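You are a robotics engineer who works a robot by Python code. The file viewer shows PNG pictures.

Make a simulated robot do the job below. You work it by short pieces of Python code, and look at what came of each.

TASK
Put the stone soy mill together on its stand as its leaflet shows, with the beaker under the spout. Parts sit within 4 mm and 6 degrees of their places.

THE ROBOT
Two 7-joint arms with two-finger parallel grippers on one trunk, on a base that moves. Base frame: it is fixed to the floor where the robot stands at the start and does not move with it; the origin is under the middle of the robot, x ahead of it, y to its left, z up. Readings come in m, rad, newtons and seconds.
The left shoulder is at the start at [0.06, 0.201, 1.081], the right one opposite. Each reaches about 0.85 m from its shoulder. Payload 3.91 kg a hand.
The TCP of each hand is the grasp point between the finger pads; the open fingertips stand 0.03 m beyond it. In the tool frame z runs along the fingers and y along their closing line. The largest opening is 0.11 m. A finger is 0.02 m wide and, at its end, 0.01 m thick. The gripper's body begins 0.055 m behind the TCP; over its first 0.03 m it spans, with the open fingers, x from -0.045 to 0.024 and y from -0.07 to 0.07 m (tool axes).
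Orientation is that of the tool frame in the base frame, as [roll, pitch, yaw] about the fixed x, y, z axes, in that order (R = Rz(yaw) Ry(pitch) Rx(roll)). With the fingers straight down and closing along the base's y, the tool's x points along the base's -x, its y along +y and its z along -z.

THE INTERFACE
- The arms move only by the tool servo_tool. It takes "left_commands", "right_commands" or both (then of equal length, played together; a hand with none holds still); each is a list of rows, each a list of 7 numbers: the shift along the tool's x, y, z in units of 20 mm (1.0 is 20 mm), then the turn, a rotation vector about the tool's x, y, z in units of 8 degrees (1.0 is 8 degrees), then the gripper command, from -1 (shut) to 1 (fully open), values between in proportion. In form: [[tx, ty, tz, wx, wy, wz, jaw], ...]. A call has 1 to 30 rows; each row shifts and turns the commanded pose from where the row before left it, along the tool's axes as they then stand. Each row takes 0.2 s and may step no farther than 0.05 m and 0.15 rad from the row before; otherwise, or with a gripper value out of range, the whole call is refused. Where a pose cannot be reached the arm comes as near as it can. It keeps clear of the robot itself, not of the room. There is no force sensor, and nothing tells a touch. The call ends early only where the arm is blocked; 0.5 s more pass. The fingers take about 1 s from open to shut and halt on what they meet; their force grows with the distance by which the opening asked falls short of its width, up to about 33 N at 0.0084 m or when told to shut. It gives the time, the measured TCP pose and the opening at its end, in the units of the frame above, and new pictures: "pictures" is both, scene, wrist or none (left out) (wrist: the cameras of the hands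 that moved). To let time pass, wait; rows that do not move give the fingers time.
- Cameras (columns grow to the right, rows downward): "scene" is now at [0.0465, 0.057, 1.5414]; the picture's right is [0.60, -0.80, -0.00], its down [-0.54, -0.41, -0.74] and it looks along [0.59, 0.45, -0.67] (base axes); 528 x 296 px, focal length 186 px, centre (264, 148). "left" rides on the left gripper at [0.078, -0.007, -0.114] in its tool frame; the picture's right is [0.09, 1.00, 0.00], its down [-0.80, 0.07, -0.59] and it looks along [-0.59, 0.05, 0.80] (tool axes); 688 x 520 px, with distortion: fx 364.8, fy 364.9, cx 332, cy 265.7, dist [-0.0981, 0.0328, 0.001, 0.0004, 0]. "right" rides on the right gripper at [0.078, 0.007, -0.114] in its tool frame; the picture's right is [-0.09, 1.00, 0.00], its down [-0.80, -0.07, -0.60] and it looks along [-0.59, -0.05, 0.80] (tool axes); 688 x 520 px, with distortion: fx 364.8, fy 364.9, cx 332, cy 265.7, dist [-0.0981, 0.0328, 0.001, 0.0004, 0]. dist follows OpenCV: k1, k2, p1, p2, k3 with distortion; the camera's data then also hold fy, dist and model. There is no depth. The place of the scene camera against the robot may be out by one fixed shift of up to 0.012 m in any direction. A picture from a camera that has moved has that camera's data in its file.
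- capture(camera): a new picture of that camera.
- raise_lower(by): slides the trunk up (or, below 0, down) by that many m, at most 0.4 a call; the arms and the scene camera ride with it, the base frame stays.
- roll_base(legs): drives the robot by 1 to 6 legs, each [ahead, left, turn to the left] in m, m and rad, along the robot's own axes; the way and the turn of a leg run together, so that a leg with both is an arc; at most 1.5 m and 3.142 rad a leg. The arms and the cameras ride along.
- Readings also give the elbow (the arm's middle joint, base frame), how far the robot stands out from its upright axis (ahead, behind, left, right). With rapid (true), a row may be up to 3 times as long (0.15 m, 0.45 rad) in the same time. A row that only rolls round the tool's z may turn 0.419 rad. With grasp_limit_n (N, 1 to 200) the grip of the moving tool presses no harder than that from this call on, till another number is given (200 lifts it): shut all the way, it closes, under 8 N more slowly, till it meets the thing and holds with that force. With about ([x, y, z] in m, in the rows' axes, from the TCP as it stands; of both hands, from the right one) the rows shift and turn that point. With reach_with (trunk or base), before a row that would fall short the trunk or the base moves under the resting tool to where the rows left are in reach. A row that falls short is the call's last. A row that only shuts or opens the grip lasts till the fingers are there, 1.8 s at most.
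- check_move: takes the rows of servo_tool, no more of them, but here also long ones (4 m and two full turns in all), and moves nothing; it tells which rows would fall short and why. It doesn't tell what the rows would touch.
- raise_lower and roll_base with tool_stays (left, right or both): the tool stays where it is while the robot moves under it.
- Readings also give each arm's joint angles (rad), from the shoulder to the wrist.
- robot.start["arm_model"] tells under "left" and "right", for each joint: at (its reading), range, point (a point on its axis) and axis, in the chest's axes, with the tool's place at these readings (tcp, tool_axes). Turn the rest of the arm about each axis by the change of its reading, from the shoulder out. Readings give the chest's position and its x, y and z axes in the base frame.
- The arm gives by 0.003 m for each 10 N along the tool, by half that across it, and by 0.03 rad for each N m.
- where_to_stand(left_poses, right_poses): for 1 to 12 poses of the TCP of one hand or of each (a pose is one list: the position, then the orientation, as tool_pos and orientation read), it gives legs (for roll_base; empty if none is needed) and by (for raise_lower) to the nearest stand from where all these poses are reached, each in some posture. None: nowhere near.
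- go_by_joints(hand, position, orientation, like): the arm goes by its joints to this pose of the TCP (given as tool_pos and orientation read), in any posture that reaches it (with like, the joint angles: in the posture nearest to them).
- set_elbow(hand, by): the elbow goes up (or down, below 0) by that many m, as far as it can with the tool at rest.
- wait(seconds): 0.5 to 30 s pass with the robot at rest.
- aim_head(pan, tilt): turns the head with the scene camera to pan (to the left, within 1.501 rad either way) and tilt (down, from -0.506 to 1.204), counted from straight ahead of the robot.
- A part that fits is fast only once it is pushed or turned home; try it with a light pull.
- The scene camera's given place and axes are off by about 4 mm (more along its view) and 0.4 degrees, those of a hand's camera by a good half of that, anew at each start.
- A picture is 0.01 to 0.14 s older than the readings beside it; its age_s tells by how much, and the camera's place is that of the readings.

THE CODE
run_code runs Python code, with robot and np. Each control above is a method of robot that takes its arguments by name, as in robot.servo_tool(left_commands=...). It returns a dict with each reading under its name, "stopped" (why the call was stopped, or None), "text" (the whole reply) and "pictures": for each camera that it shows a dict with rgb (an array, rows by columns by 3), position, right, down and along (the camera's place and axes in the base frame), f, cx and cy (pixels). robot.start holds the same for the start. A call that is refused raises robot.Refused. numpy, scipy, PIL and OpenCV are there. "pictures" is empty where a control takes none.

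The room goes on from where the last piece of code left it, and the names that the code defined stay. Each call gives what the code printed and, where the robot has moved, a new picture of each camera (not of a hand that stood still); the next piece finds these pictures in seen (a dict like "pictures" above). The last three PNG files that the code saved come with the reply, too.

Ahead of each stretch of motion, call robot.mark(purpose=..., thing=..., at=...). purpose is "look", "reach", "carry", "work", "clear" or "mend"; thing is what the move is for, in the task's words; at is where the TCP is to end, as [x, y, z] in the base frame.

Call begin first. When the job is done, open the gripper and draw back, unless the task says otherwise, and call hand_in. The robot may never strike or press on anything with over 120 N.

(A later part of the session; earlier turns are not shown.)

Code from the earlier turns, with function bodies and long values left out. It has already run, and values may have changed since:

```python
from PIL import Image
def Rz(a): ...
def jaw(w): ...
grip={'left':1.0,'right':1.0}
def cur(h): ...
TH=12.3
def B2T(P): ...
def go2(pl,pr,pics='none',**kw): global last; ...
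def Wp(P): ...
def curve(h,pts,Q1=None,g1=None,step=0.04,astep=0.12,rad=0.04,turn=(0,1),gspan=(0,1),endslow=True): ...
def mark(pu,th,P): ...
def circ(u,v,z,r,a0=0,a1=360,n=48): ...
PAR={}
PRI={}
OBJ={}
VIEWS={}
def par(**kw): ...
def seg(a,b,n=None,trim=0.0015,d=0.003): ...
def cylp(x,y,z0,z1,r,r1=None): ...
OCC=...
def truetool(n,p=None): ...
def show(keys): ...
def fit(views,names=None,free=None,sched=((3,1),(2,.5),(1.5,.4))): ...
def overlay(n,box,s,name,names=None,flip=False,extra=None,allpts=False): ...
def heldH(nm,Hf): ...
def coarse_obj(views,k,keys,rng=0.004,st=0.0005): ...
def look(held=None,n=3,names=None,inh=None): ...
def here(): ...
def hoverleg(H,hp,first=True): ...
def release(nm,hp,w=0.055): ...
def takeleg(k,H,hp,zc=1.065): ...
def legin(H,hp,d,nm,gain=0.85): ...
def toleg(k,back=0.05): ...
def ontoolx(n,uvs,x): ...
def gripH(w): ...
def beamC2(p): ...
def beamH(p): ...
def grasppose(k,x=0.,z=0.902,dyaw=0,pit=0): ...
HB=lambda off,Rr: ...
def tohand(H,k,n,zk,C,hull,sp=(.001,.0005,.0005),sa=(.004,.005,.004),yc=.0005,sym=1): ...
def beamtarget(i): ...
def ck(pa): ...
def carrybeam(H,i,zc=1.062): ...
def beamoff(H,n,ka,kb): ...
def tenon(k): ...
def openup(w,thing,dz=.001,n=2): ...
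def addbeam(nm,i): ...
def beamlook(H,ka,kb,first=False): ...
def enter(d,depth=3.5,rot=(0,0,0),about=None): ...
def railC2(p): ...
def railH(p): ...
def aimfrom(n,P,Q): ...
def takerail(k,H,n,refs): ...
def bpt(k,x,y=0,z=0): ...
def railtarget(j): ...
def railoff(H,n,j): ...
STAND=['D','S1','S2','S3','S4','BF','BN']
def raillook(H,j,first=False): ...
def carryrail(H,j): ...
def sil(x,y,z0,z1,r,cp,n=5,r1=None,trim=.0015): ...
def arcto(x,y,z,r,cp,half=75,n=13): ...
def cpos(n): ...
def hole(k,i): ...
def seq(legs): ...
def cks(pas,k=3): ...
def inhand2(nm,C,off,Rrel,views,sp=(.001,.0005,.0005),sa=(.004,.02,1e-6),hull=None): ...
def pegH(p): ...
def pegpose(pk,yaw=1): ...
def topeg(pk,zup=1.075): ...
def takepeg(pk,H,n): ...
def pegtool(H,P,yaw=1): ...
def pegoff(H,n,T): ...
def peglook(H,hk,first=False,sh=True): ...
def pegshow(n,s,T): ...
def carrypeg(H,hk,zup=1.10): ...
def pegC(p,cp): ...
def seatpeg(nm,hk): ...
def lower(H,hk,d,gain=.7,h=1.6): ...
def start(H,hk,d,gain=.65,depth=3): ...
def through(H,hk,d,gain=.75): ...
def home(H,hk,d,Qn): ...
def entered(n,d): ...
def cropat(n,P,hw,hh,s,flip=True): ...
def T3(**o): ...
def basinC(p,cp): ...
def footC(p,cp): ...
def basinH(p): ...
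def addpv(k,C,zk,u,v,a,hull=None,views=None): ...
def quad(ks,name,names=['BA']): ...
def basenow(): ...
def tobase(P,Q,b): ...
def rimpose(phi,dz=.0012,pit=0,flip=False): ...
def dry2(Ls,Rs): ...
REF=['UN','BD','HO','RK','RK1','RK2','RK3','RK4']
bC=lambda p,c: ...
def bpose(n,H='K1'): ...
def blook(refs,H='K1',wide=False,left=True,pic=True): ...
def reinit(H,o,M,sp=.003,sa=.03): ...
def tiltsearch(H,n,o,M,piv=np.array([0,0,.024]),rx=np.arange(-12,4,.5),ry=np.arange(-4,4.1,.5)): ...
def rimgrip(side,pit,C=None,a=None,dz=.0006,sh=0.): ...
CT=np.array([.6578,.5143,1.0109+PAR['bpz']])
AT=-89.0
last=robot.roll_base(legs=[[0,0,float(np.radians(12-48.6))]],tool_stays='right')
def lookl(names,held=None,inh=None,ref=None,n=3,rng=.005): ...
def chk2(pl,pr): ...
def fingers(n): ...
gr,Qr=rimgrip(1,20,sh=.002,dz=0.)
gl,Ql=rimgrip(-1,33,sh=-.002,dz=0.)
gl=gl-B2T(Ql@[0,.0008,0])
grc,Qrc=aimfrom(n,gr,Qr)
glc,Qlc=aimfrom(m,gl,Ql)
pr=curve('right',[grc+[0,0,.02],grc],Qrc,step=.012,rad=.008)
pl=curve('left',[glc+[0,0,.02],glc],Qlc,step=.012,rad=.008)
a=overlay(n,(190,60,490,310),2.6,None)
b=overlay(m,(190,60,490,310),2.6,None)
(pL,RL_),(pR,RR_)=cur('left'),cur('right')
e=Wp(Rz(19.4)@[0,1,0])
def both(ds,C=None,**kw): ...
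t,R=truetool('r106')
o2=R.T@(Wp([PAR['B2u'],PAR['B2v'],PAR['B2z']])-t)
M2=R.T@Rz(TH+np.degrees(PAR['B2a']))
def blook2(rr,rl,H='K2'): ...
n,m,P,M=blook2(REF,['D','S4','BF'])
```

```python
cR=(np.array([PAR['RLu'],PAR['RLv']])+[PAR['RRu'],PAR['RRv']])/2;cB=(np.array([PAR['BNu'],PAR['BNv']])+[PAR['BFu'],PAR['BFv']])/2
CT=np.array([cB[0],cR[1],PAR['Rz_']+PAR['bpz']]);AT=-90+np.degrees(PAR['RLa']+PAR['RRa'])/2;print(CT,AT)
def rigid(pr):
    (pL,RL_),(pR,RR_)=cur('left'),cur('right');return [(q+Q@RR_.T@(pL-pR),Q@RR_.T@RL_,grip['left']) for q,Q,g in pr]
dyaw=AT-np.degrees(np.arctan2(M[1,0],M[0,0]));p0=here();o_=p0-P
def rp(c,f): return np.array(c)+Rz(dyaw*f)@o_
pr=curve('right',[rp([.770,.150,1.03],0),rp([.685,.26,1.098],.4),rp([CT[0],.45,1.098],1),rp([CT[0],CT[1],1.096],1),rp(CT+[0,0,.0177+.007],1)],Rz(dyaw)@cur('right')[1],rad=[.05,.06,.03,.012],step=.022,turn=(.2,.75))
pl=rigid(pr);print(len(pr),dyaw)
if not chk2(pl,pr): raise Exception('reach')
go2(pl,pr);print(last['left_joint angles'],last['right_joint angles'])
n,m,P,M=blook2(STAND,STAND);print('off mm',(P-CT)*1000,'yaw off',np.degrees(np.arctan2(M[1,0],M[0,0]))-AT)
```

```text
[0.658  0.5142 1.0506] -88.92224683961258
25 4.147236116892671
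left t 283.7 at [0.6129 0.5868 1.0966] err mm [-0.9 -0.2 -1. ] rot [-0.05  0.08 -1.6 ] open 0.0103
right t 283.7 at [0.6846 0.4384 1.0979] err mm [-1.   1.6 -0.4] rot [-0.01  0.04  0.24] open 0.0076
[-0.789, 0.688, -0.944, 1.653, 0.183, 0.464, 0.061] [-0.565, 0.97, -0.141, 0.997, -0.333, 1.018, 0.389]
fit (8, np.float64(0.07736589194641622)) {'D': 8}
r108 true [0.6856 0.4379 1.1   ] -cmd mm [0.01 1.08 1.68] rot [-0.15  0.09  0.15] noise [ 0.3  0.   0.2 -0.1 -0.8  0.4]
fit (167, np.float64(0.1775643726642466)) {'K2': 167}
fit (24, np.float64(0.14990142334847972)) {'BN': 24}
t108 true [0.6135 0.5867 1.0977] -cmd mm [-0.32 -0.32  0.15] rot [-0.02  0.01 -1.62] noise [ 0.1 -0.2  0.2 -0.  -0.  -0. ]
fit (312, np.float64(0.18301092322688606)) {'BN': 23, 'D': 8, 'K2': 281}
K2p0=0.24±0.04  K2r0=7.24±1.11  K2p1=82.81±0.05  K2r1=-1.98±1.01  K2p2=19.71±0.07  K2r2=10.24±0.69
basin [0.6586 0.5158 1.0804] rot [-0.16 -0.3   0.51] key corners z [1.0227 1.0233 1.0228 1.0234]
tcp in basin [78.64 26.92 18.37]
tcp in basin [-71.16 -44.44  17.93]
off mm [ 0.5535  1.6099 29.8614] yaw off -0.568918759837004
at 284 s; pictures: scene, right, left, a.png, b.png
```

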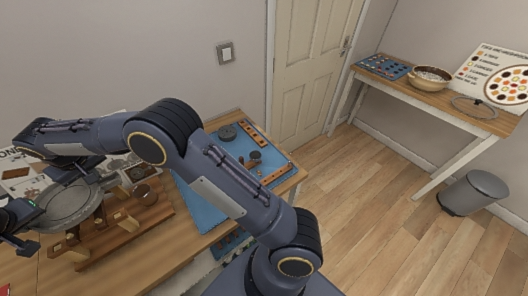

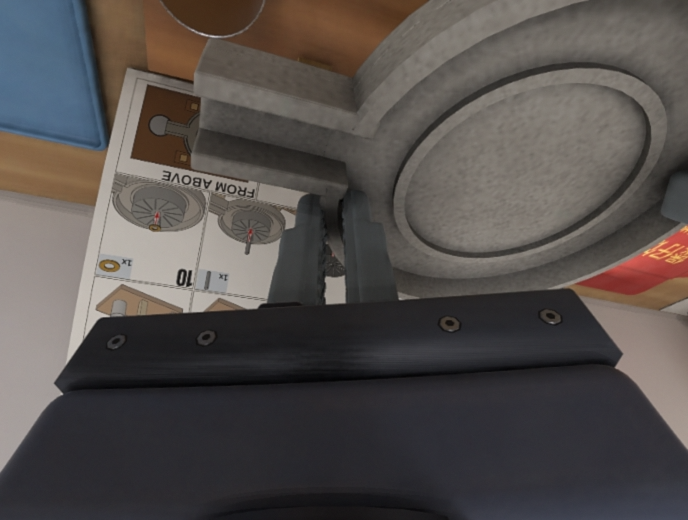

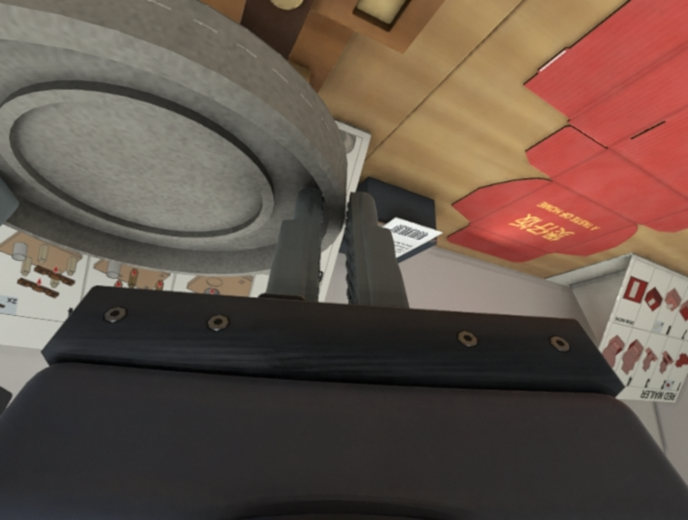

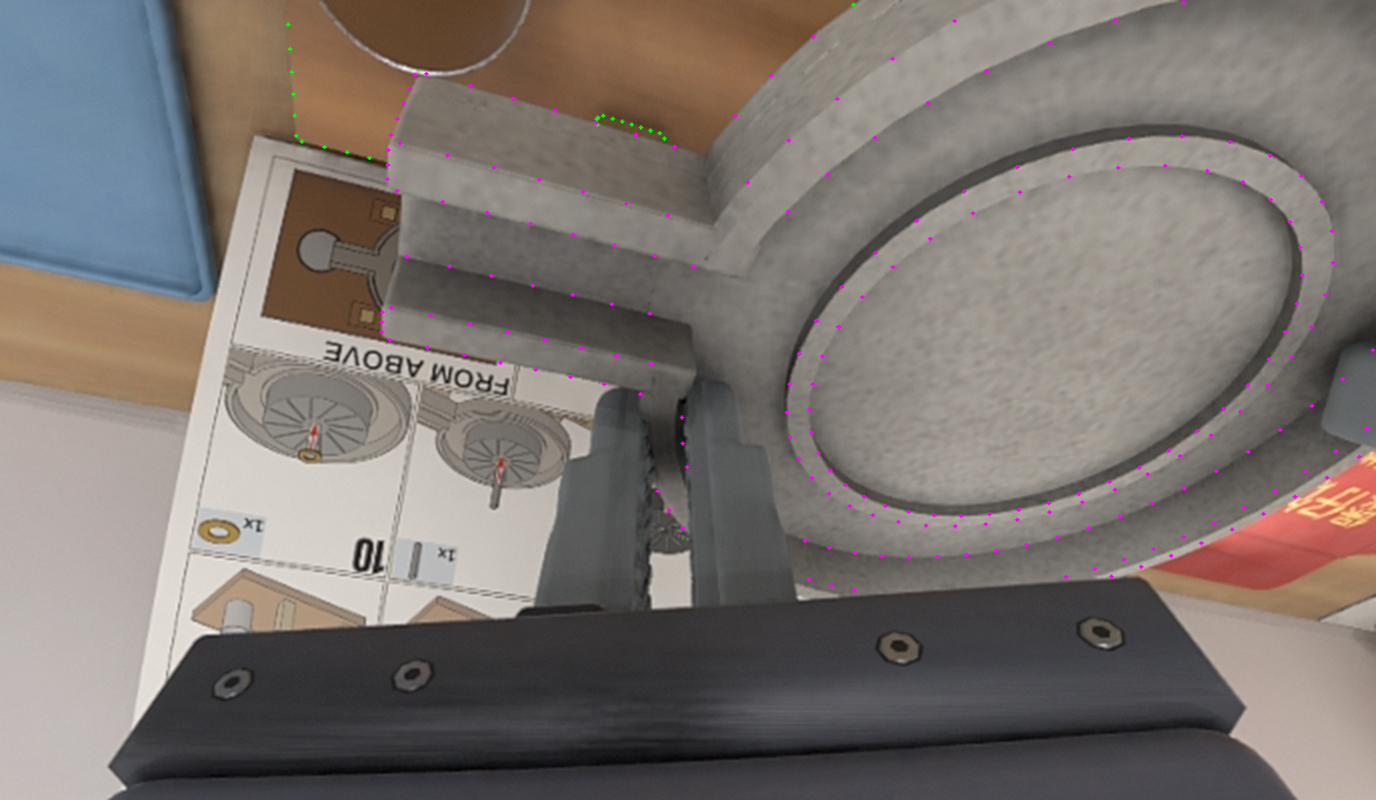

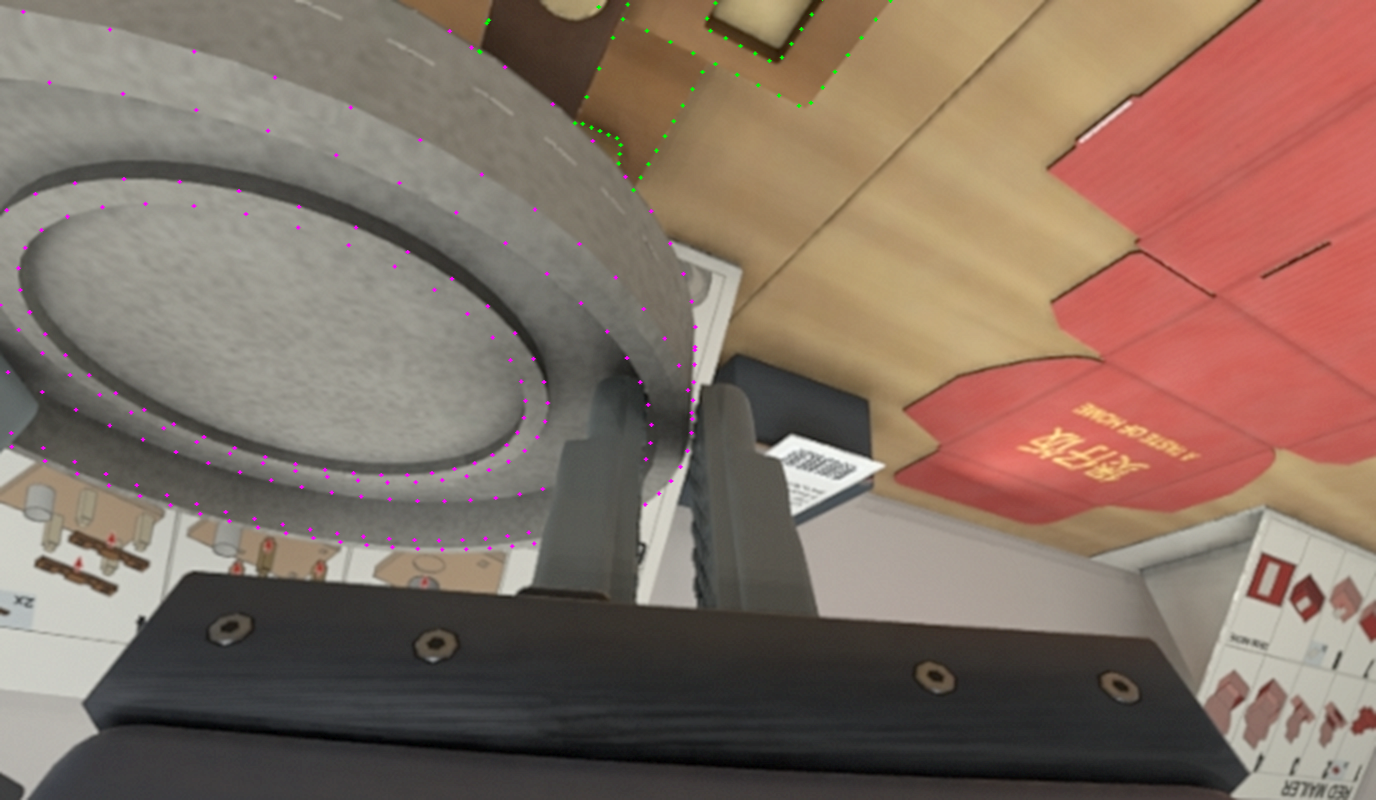

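```python
par(bez=(.962,.002),beR=(.0303,.001))
OCC[5]=(OCC[5][0],[-1,-1])
addpv('BE',lambda p,c:[circ(0,0,0,p['beR'],n=49)]+sil(0,0,-.068,-.003,p['beR']-.0004,c,10),'bez',(.661,.002),(.364,.002),0,lambda p:[cylp(0,0,-.075,-.0005,p['beR']-.0006)],[37,1e9])
vs=['r61','r66','r80','r82','r84','r87','r94','r99']
coarse_obj(vs,'BE',['BEu','BEv'],.003);fit(vs,['BE'],lambda k:k in('BEu','BEv','bez','beR'),((2,.8),(1.5,.4),(1.2,.3)));show(['BEu','BEv','bez','beR'])
ST2=STAND+['BE','Q1','Q2','Q3','Q4']
fit(['r94','r97','r99','s99','s92','r80','r84'],['Q1','Q2','Q3','Q4'],lambda k:k[0]=='Q' and len(k)==3,((1.5,.4),(1.2,.3)));show([k+x for k in('Q1','Q2','Q3','Q4') for x in 'uv'])
fit([n,m],['K2']+ST2,lambda x:x.startswith(('K2',n+'_',m+'_')),((1.5,.4),(1.2,.3)))
P,M=bpose(n,'K2');print('off mm',(P-CT)*1000,'yaw off',np.degrees(np.arctan2(M[1,0],M[0,0]))-AT);show([v+'_%d'%k for v in(n,m) for k in range(6)])
a=overlay(n,(120,0,370,110),6,None);b=overlay(m,(210,0,460,110),6,None);Image.fromarray(np.vstack([a,b])).save('a.png')
```

```text
coarse BE -0.5 0.5
fit (305, np.float64(0.32922311779312974)) {'BE': 305}
BEu=660.43±0.08  BEv=364.90±0.12  bez=963.10±0.17  beR=29.62±0.03
fit (75, np.float64(0.20321863429826684)) {'Q1': 12, 'Q2': 12, 'Q3': 40, 'Q4': 11}
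Q1u=732.01±0.53  Q1v=549.81±0.38  Q2u=733.82±0.51  Q2v=480.09±0.44  Q3u=581.76±0.16  Q3v=547.55±0.14  Q4u=583.19±0.26  Q4v=477.43±0.11
fit (324, np.float64(0.18237557718746886)) {'BE': 11, 'BN': 23, 'D': 8, 'K2': 282}
basin [0.6586 0.5159 1.0804] rot [-0.17 -0.32  0.52] key corners z [1.0227 1.0233 1.0228 1.0234]
off mm [ 0.6419  1.6544 29.8113] yaw off -0.5533914429683051
r108_0=0.90±0.21  r108_1=-0.31±0.18  r108_2=-0.62±0.29  r108_3=-0.05±1.01  r108_4=-1.60±1.18  r108_5=0.24±1.28  t108_0=-0.01±0.21  t108_1=-0.19±0.19  t108_2=0.37±0.30  t108_3=-0.31±1.22  t108_4=0.89±1.34  t108_5=0.46±1.55
at 284 s; pictures: a.png
```

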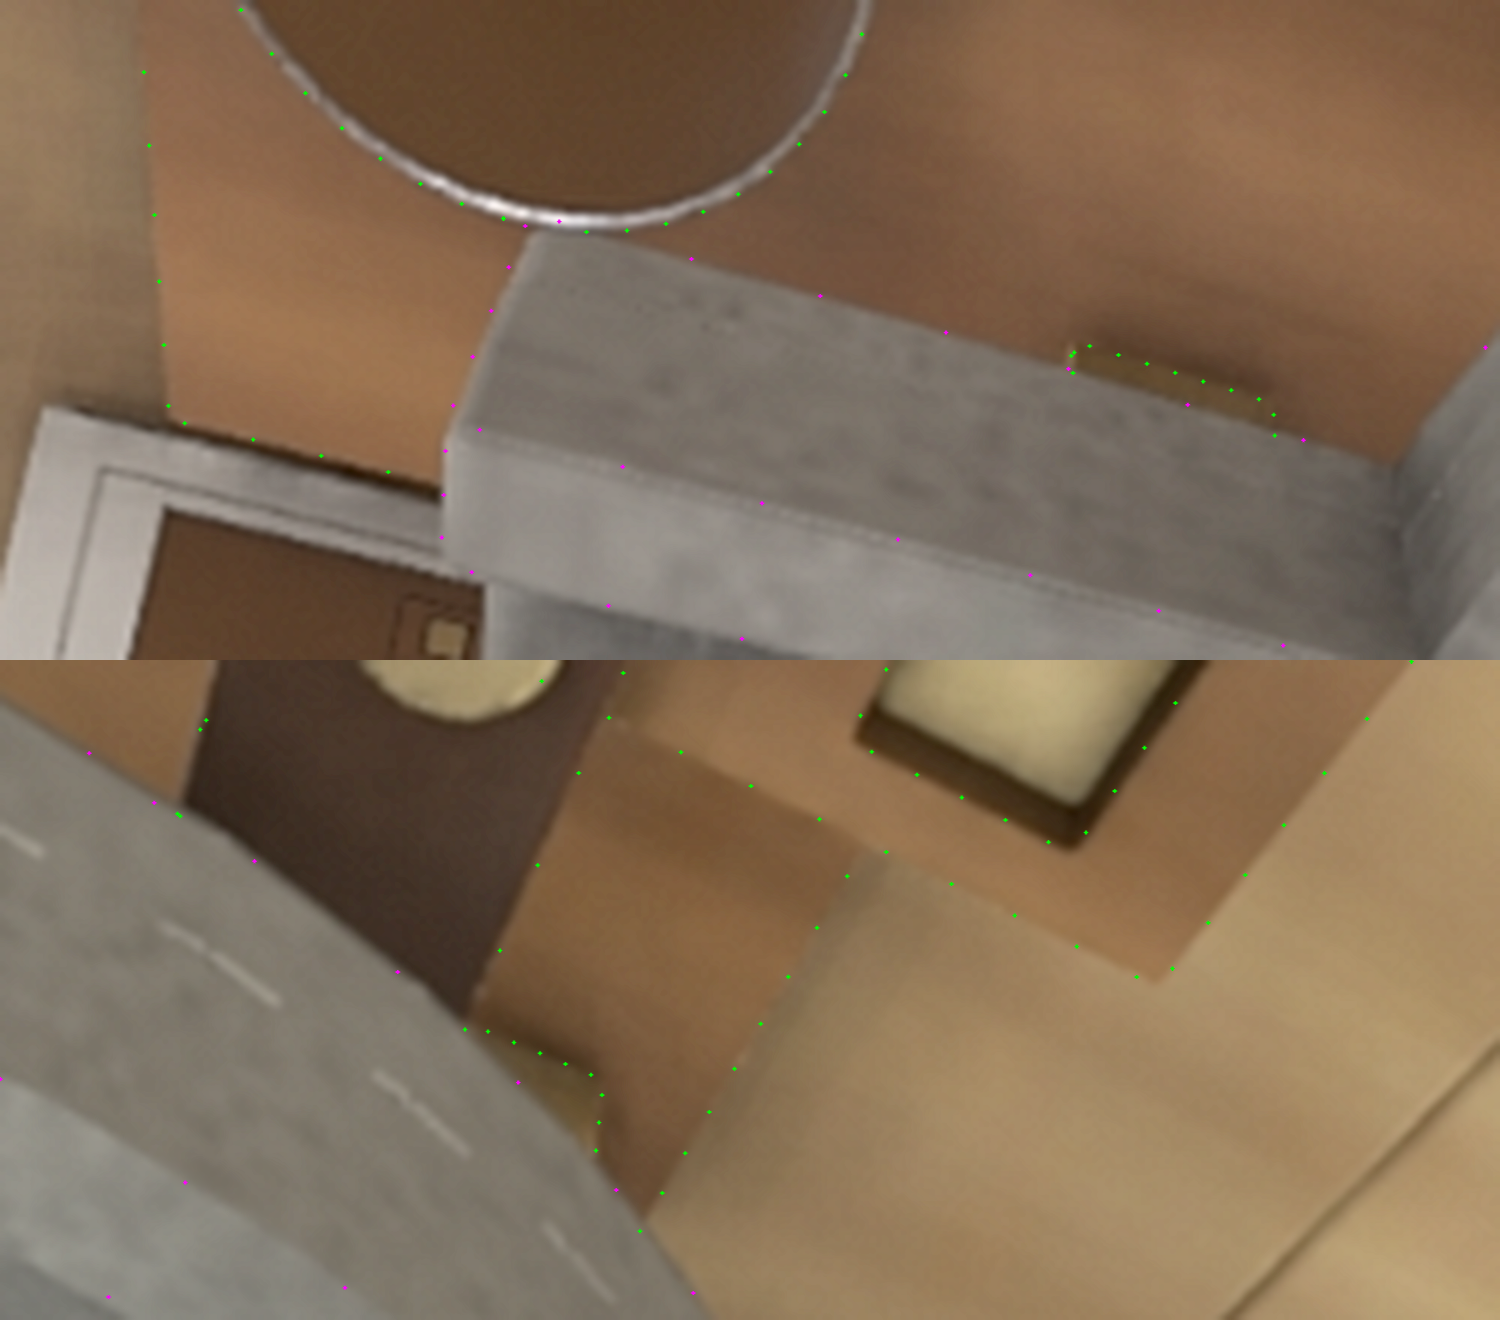

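```python
go2(*both([[-.3,-.8,-3,.25],[-.55,-1.45,-7,.5],[-.55,-1.45,-10,.5]],C=P))
n,m,P,M=blook2(ST2,ST2);print('off mm',(P-CT)*1000,'yaw off',np.degrees(np.arctan2(M[1,0],M[0,0]))-AT)
a=overlay(n,(120,0,370,110),6,None);b=overlay(m,(210,0,460,110),6,None);Image.fromarray(np.vstack([a,b])).save('a.png');import os;os.remove('b.png')
```

```text
left t 284.6 at [0.6117 0.5859 1.0875] err mm [-1.   0.8 -0.1] rot [ 0.07  0.32 -1.57] open 0.0102
right t 284.6 at [0.6861 0.4389 1.0882] err mm [ 0.3  3.3 -0.1] rot [0.14 0.23 0.22] open 0.0076
fit (19, np.float64(0.11671385932144723)) {'BE': 10, 'D': 9}
r109 true [0.6874 0.4379 1.0877] -cmd mm [ 1.7   2.28 -0.62] rot [0.08 0.25 0.25] noise [-0.3 -0.1 -0.4  1.   1.1  0.3]
fit (166, np.float64(0.16763854097587166)) {'K2': 166}
fit (30, np.float64(0.1500093844043789)) {'BN': 30}
t109 true [0.612  0.5862 1.0884] -cmd mm [-0.62  1.08  0.78] rot [-0.03  0.36 -1.71] noise [ 0.3 -0.   0.1  0.2 -0.1 -0.2]
fit (322, np.float64(0.1571367345106695)) {'BE': 8, 'BN': 30, 'K2': 284}
K2p0=0.30±0.04  K2r0=5.93±1.11  K2p1=82.80±0.05  K2r1=-1.75±1.00  K2p2=19.61±0.07  K2r2=9.56±0.66
basin [0.6585 0.516  1.0699] rot [ 0.03 -0.19  1.23] key corners z [1.0123 1.0127 1.0123 1.0127]
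tcp in basin [78.6  26.9  18.38]
tcp in basin [-71.31 -44.58  18.29]
off mm [ 0.4804  1.7732 19.2978] yaw off 0.15313854716187336
at 285 s; pictures: scene, right, left, a.png
```

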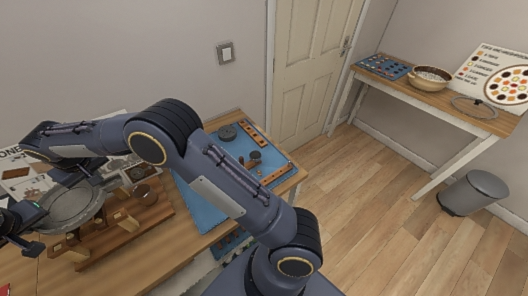

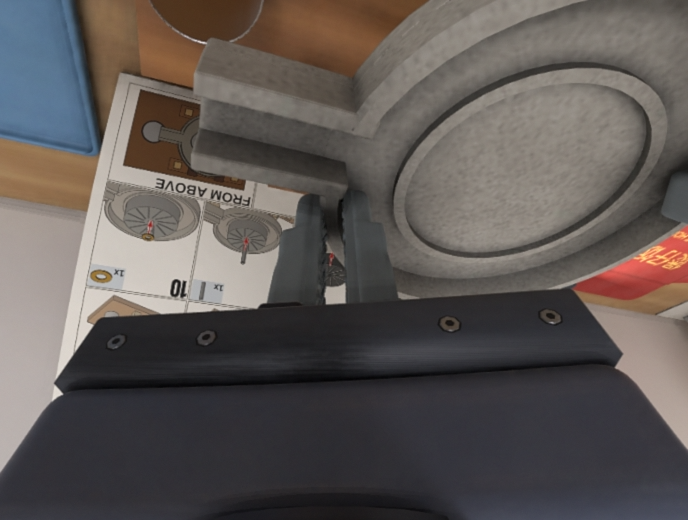

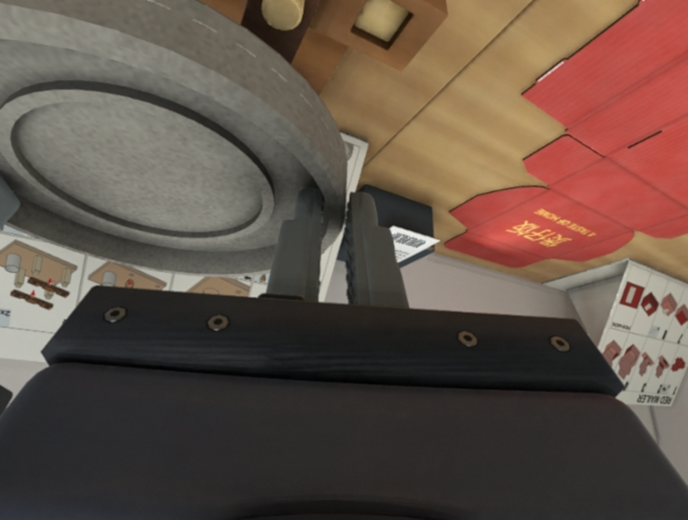

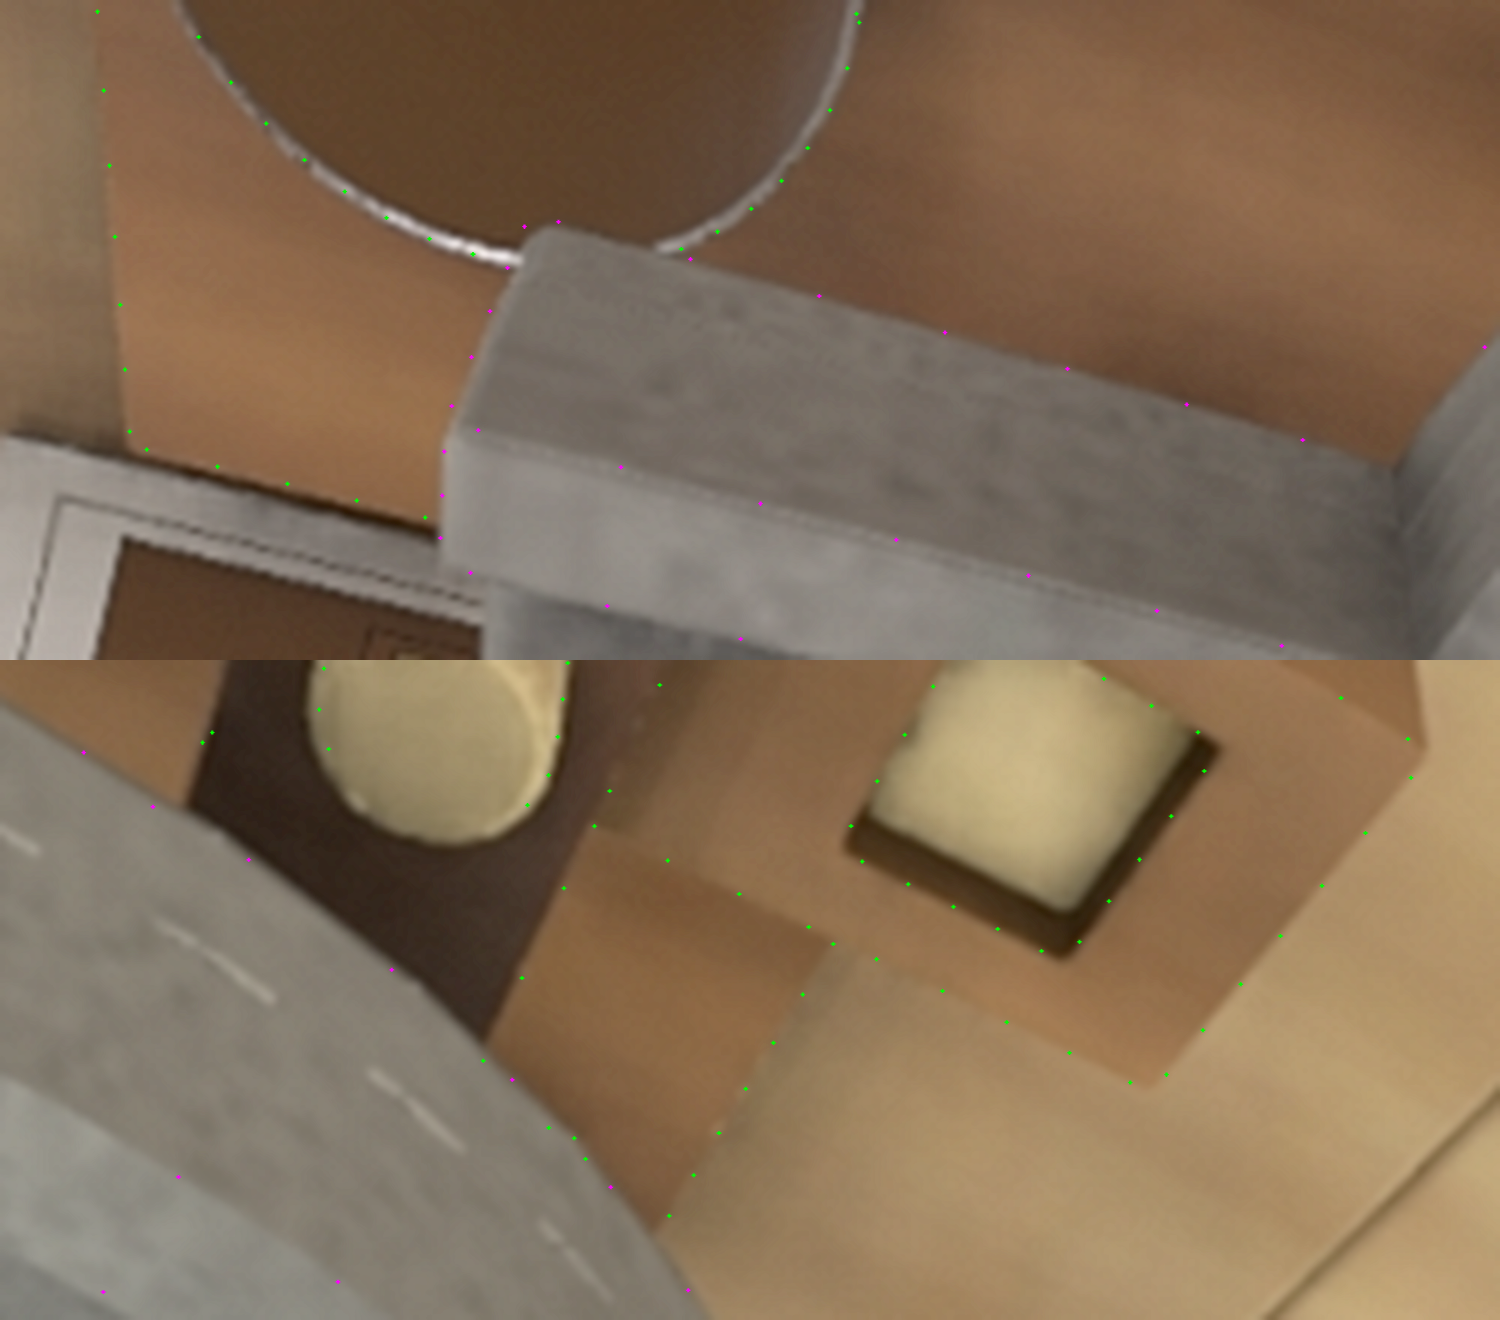

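```python
go2(*both([[-.3,-1.0,0],[-.45,-1.6,0],[-.45,-1.6,-1],[-.45,-1.6,-3],[-.45,-1.6,-6]],C=P))
n,m,P,M=blook2(ST2,ST2);print('off mm',(P-CT)*1000,'yaw off',np.degrees(np.arctan2(M[1,0],M[0,0]))-AT)
a=overlay(n,(120,0,370,110),6,None);b=overlay(m,(210,0,460,110),6,None);Image.fromarray(np.vstack([a,b])).save('a.png');os.remove('b.png')
```

```text
left t 286.0 at [0.6102 0.5849 1.0817] err mm [-2.   1.4  0.1] rot [ 0.13  0.41 -1.51] open 0.0102
right t 286.0 at [0.6858 0.436  1.0831] err mm [0.5 2.  0.8] rot [-0.05  0.14  0.37] open 0.0076
fit (22, np.float64(0.5153503653137597)) {'BE': 13, 'D': 9}
r110 true [0.6863 0.4359 1.0837] -cmd mm [1.05 1.89 1.46] rot [0.   0.1  0.43] noise [ 0.4 -0.7 -0.   0.2  0.6  1. ]
fit (169, np.float64(0.1912207428247035)) {'K2': 169}
fit (47, np.float64(0.20661274155633697)) {'BN': 38, 'Q3': 9}
t110 true [0.6111 0.5842 1.0823] -cmd mm [-1.12  0.69  0.78] rot [-0.01  0.3  -1.53] noise [ 0.7  0.   0.5  0.1 -0.6  0.2]
fit (331, np.float64(0.17900417136788083)) {'BE': 13, 'BN': 38, 'K2': 280}
K2p0=0.32±0.04  K2r0=3.10±1.10  K2p1=82.80±0.05  K2r1=-1.52±1.00  K2p2=19.49±0.07  K2r2=8.85±0.65
basin [0.6574 0.514  1.0647] rot [ 0.   -0.27  1.5 ] key corners z [1.0071 1.0076 1.0071 1.0076]
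tcp in basin [78.59 26.81 18.48]
tcp in basin [-71.33 -44.56  18.2 ]
off mm [-0.5835 -0.2791 14.1308] yaw off 0.4185294993167048
at 286 s; pictures: scene, right, left, a.png
```

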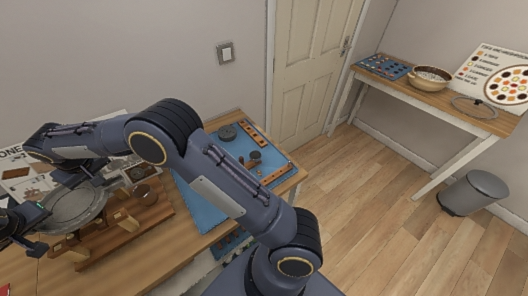

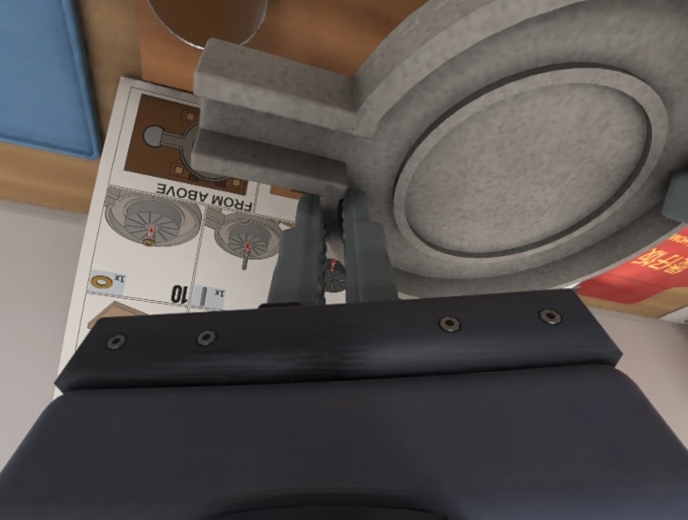

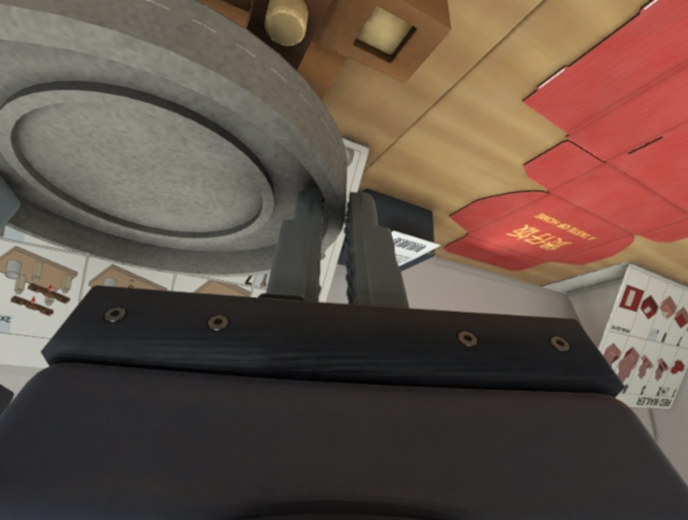

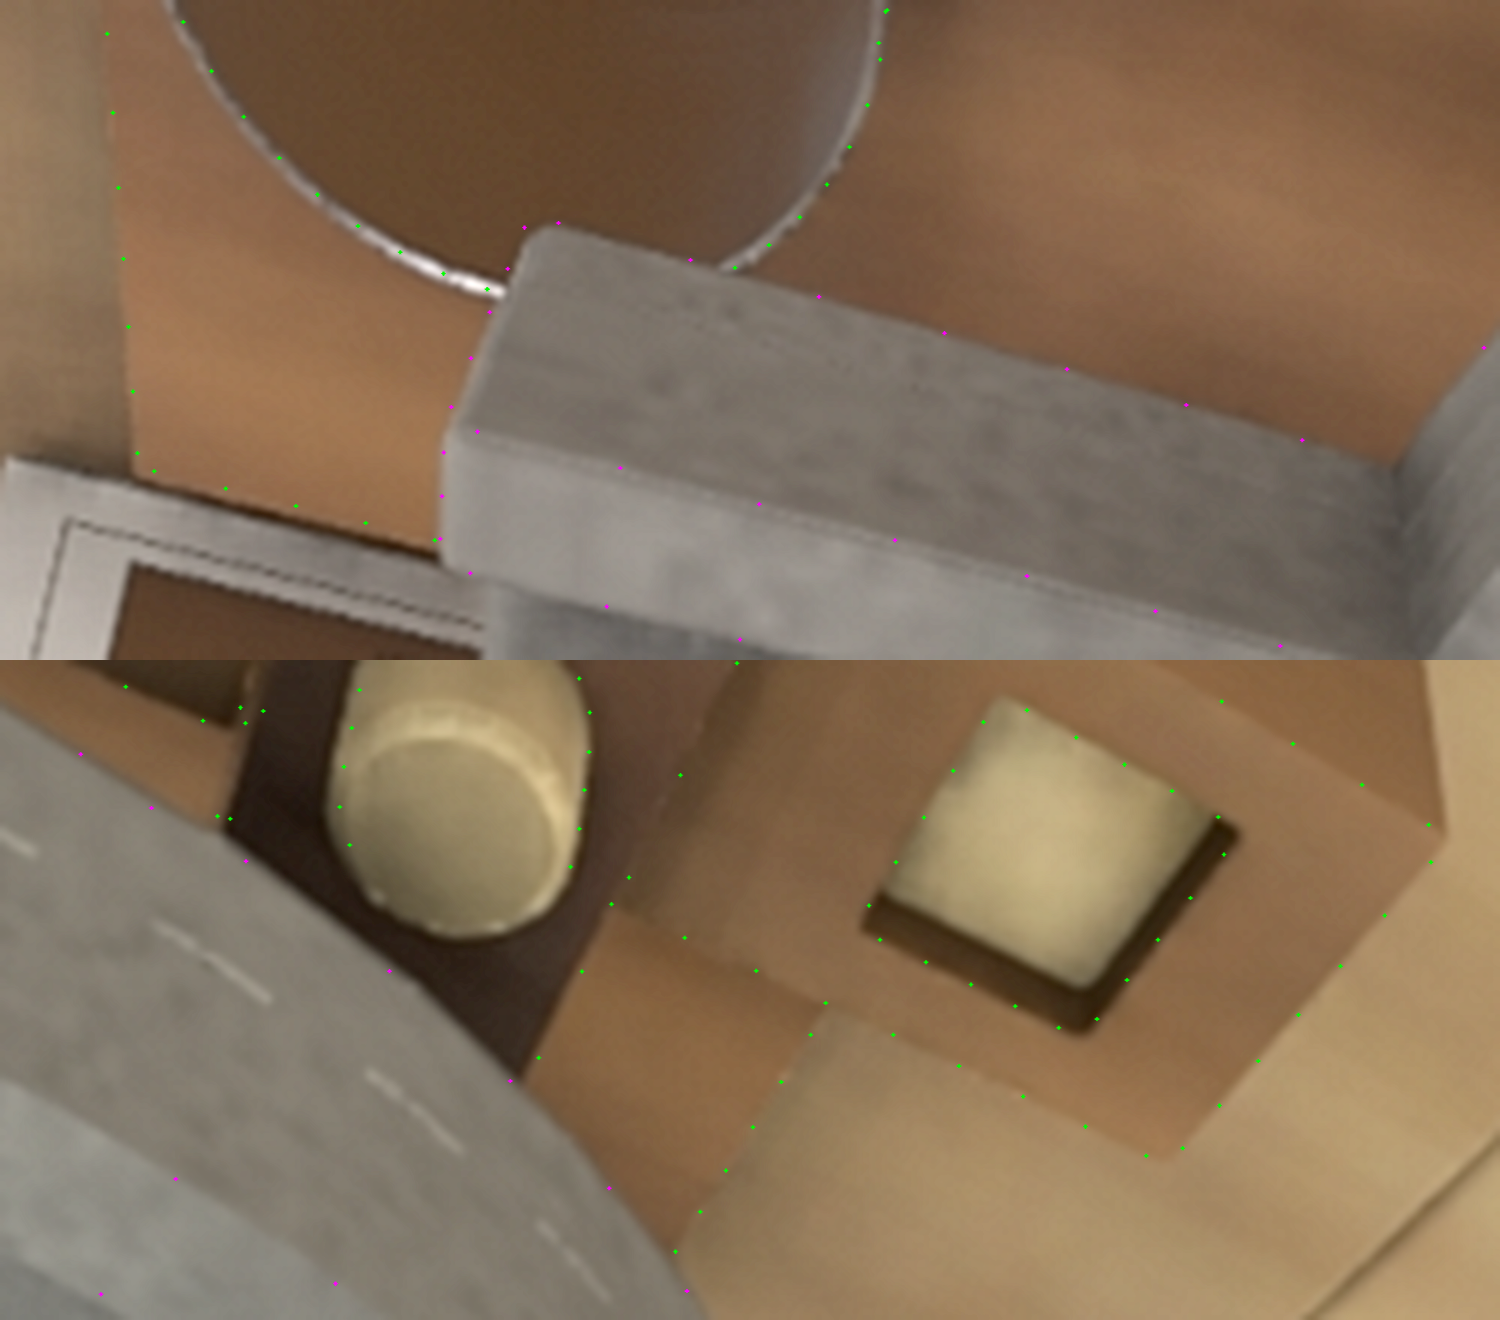

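```python
go2(*both([[.1,.1,-3,-.1],[.2,.1,-6.5,-.2],[.2,.1,-9.5,-.2],[.2,.1,-12.5,-.2],[.2,.1,-15,-.2],[.2,.1,-17,-.2]],C=P))
n,m,P,M=blook2(ST2,ST2);print('off mm',(P-CT)*1000,'yaw off',np.degrees(np.arctan2(M[1,0],M[0,0]))-AT)
a=overlay(n,(120,0,370,110),6,None);b=overlay(m,(210,0,460,110),6,None);Image.fromarray(np.vstack([a,b])).save('a.png');os.remove('b.png')
```

```text
left t 287.3 at [0.6126 0.5846 1.0682] err mm [-0.   0.8  3.6] rot [ 0.13  0.28 -1.51] open 0.0102
right t 287.3 at [0.6845 0.4363 1.0686] err mm [-0.8  2.3  3.3] rot [-0.01  0.17  0.41] open 0.0076
fit (26, np.float64(0.2336937414346687)) {'BE': 13, 'BF': 7, 'D': 6}
r111 true [0.6859 0.4362 1.0697] -cmd mm [0.71 2.25 4.44] rot [-0.1   0.12  0.54] noise [ 0.6 -0.5  0.3 -0.4  0.   1.2]
fit (168, np.float64(0.18987276892952115)) {'K2': 168}
fit (42, np.float64(0.1549961757707769)) {'BN': 42}
t111 true [0.6117 0.5844 1.0685] -cmd mm [-0.95  0.57  3.94] rot [ 0.19  0.27 -1.49] noise [ 1.1 -1.4  0.1 -0.9 -0.3  0.5]
fit (352, np.float64(0.17708998723832806)) {'BE': 13, 'BF': 6, 'BN': 42, 'D': 9, 'K2': 282}
K2p0=0.34±0.04  K2r0=3.73±1.09  K2p1=82.78±0.05  K2r1=-1.80±1.01  K2p2=19.50±0.07  K2r2=8.93±0.68
basin [0.6577 0.5142 1.0507] rot [ 0.04 -0.22  1.3 ] key corners z [0.9931 0.9936 0.9931 0.9935]
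tcp in basin [78.56 26.84 18.45]
tcp in basin [-71.26 -44.38  18.06]
off mm [-0.3077 -0.0809  0.1157] yaw off 0.2254269432853988
at 287 s; pictures: scene, right, left, a.png
```

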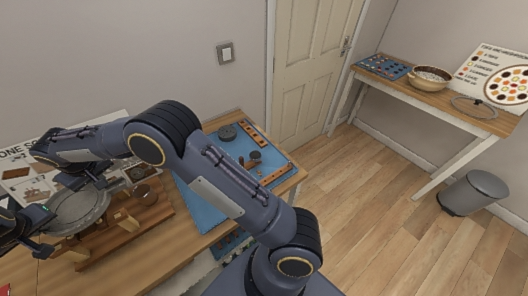

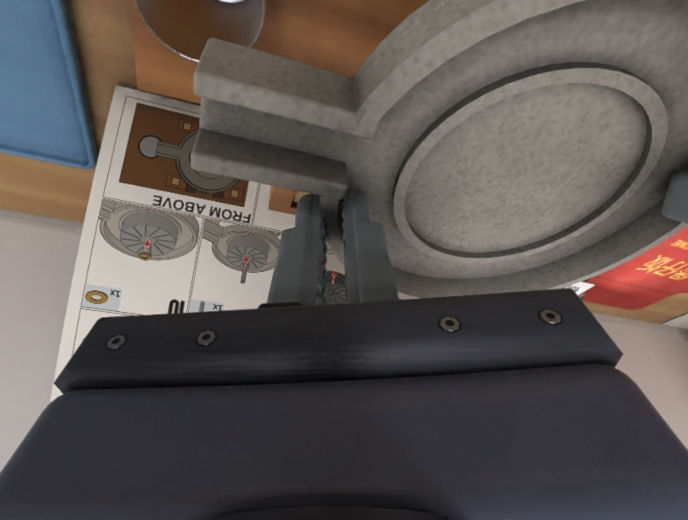

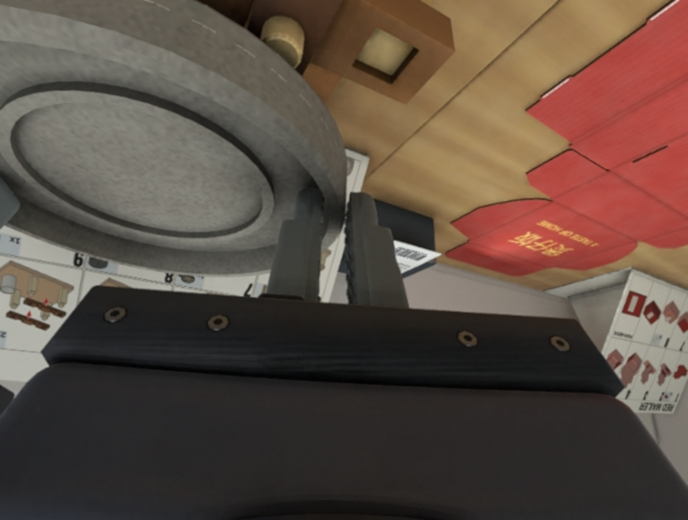

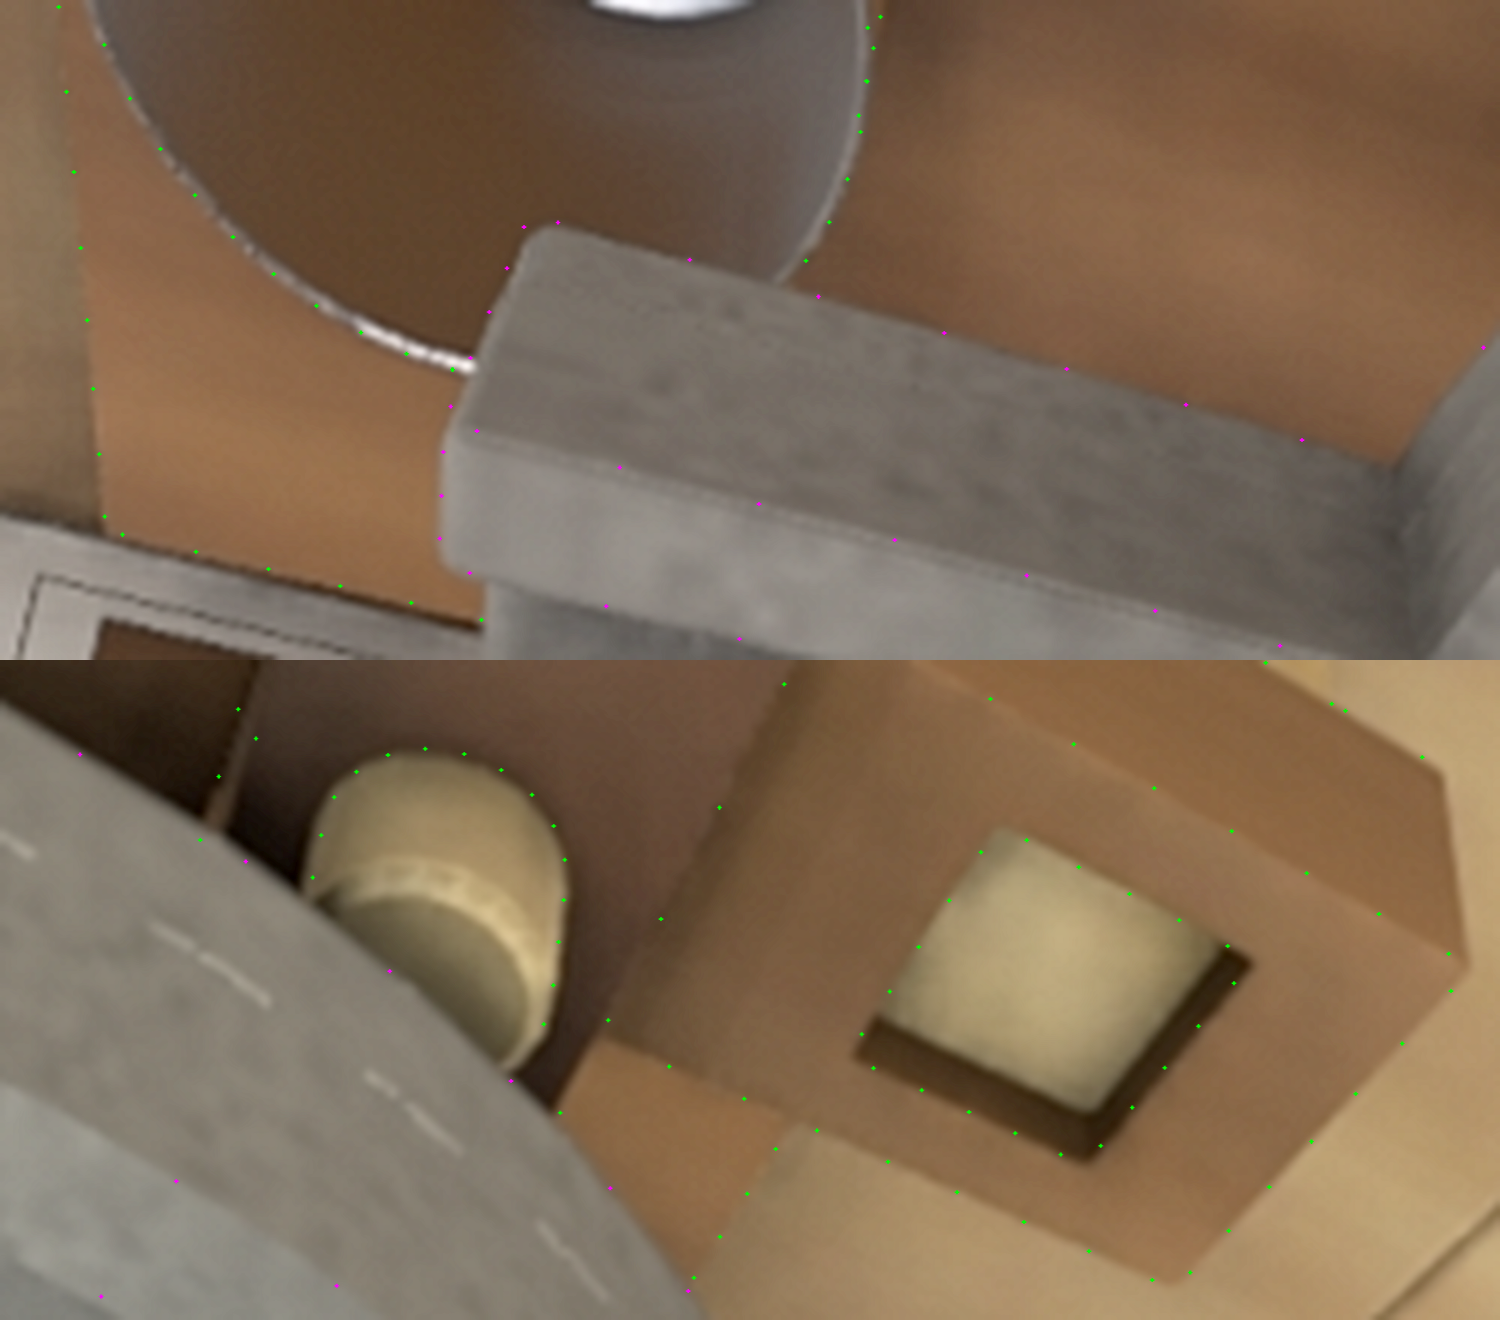

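```python
mark('clear','basin',here()+[0,0,.06])
(pL,RL_),(pR,RR_)=cur('left'),cur('right');z=np.array([0,0,1.])
zs=[.002,.0035,.006,.016,.035,.05,.058]
go2([(pL+z*h,RL_,jaw(.022)) for h in [.001]+zs],[(pR+z*h,RR_,jaw(.021)) for h in [.001]+zs])
par(B3z=(float(CT[2]),.0006))
addpv('B3',bC,'B3z',(float(P[0]),.001),(float(P[1]),.001),np.degrees(np.arctan2(M[1,0],M[0,0])),basinH,[last['clock']-.3,1e9])
n=look(names=ST2+['B3']);m=lookl(ST2+['B3'])
fit([n,m],ST2+['B3'],lambda x:x.startswith(('B3',n+'_',m+'_')),((1.5,.4),(1.2,.3)));show(['B3u','B3v','B3z','B3a'])
overlay(n,(0,0,688,400),2,'a.png')
print(last['trunk travel left (down, up)'])
```

```text
left t 290.4 at [0.6121 0.583  1.1214] err mm [-0.5 -0.8 -1.2] rot [0.02 0.05 0.08] open 0.0221
right t 290.4 at [0.685  0.4356 1.1248] err mm [-0.2  1.6  1.5] rot [-0.05  0.4  -0.03] open 0.0218
fit (218, np.float64(0.185426582192117)) {'B3': 181, 'BF': 27, 'D': 10}
r112 true [0.6854 0.4358 1.125 ] -cmd mm [0.17 1.83 1.74] rot [-0.11  0.23  0.  ] noise [-0.4 -0.9  0.8 -0.1 -1.1  0.4]
fit (148, np.float64(0.15727470730234316)) {'B3': 138, 'BN': 10}
t112 true [0.6119 0.5828 1.1221] -cmd mm [-0.71 -1.   -0.45] rot [-0.06  0.07  0.  ] noise [ 0.6 -1.  -1.   1.1  1.5 -0.7]
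fit (354, np.float64(0.15778533359167912)) {'B3': 305, 'BF': 30, 'BN': 9, 'D': 10}
B3u=657.84±0.22  B3v=514.49±0.18  B3z=1050.69±0.29  B3a=-88.73±0.09
[-0.576, 0.014]
at 290 s; pictures: scene, right, left, a.png
```

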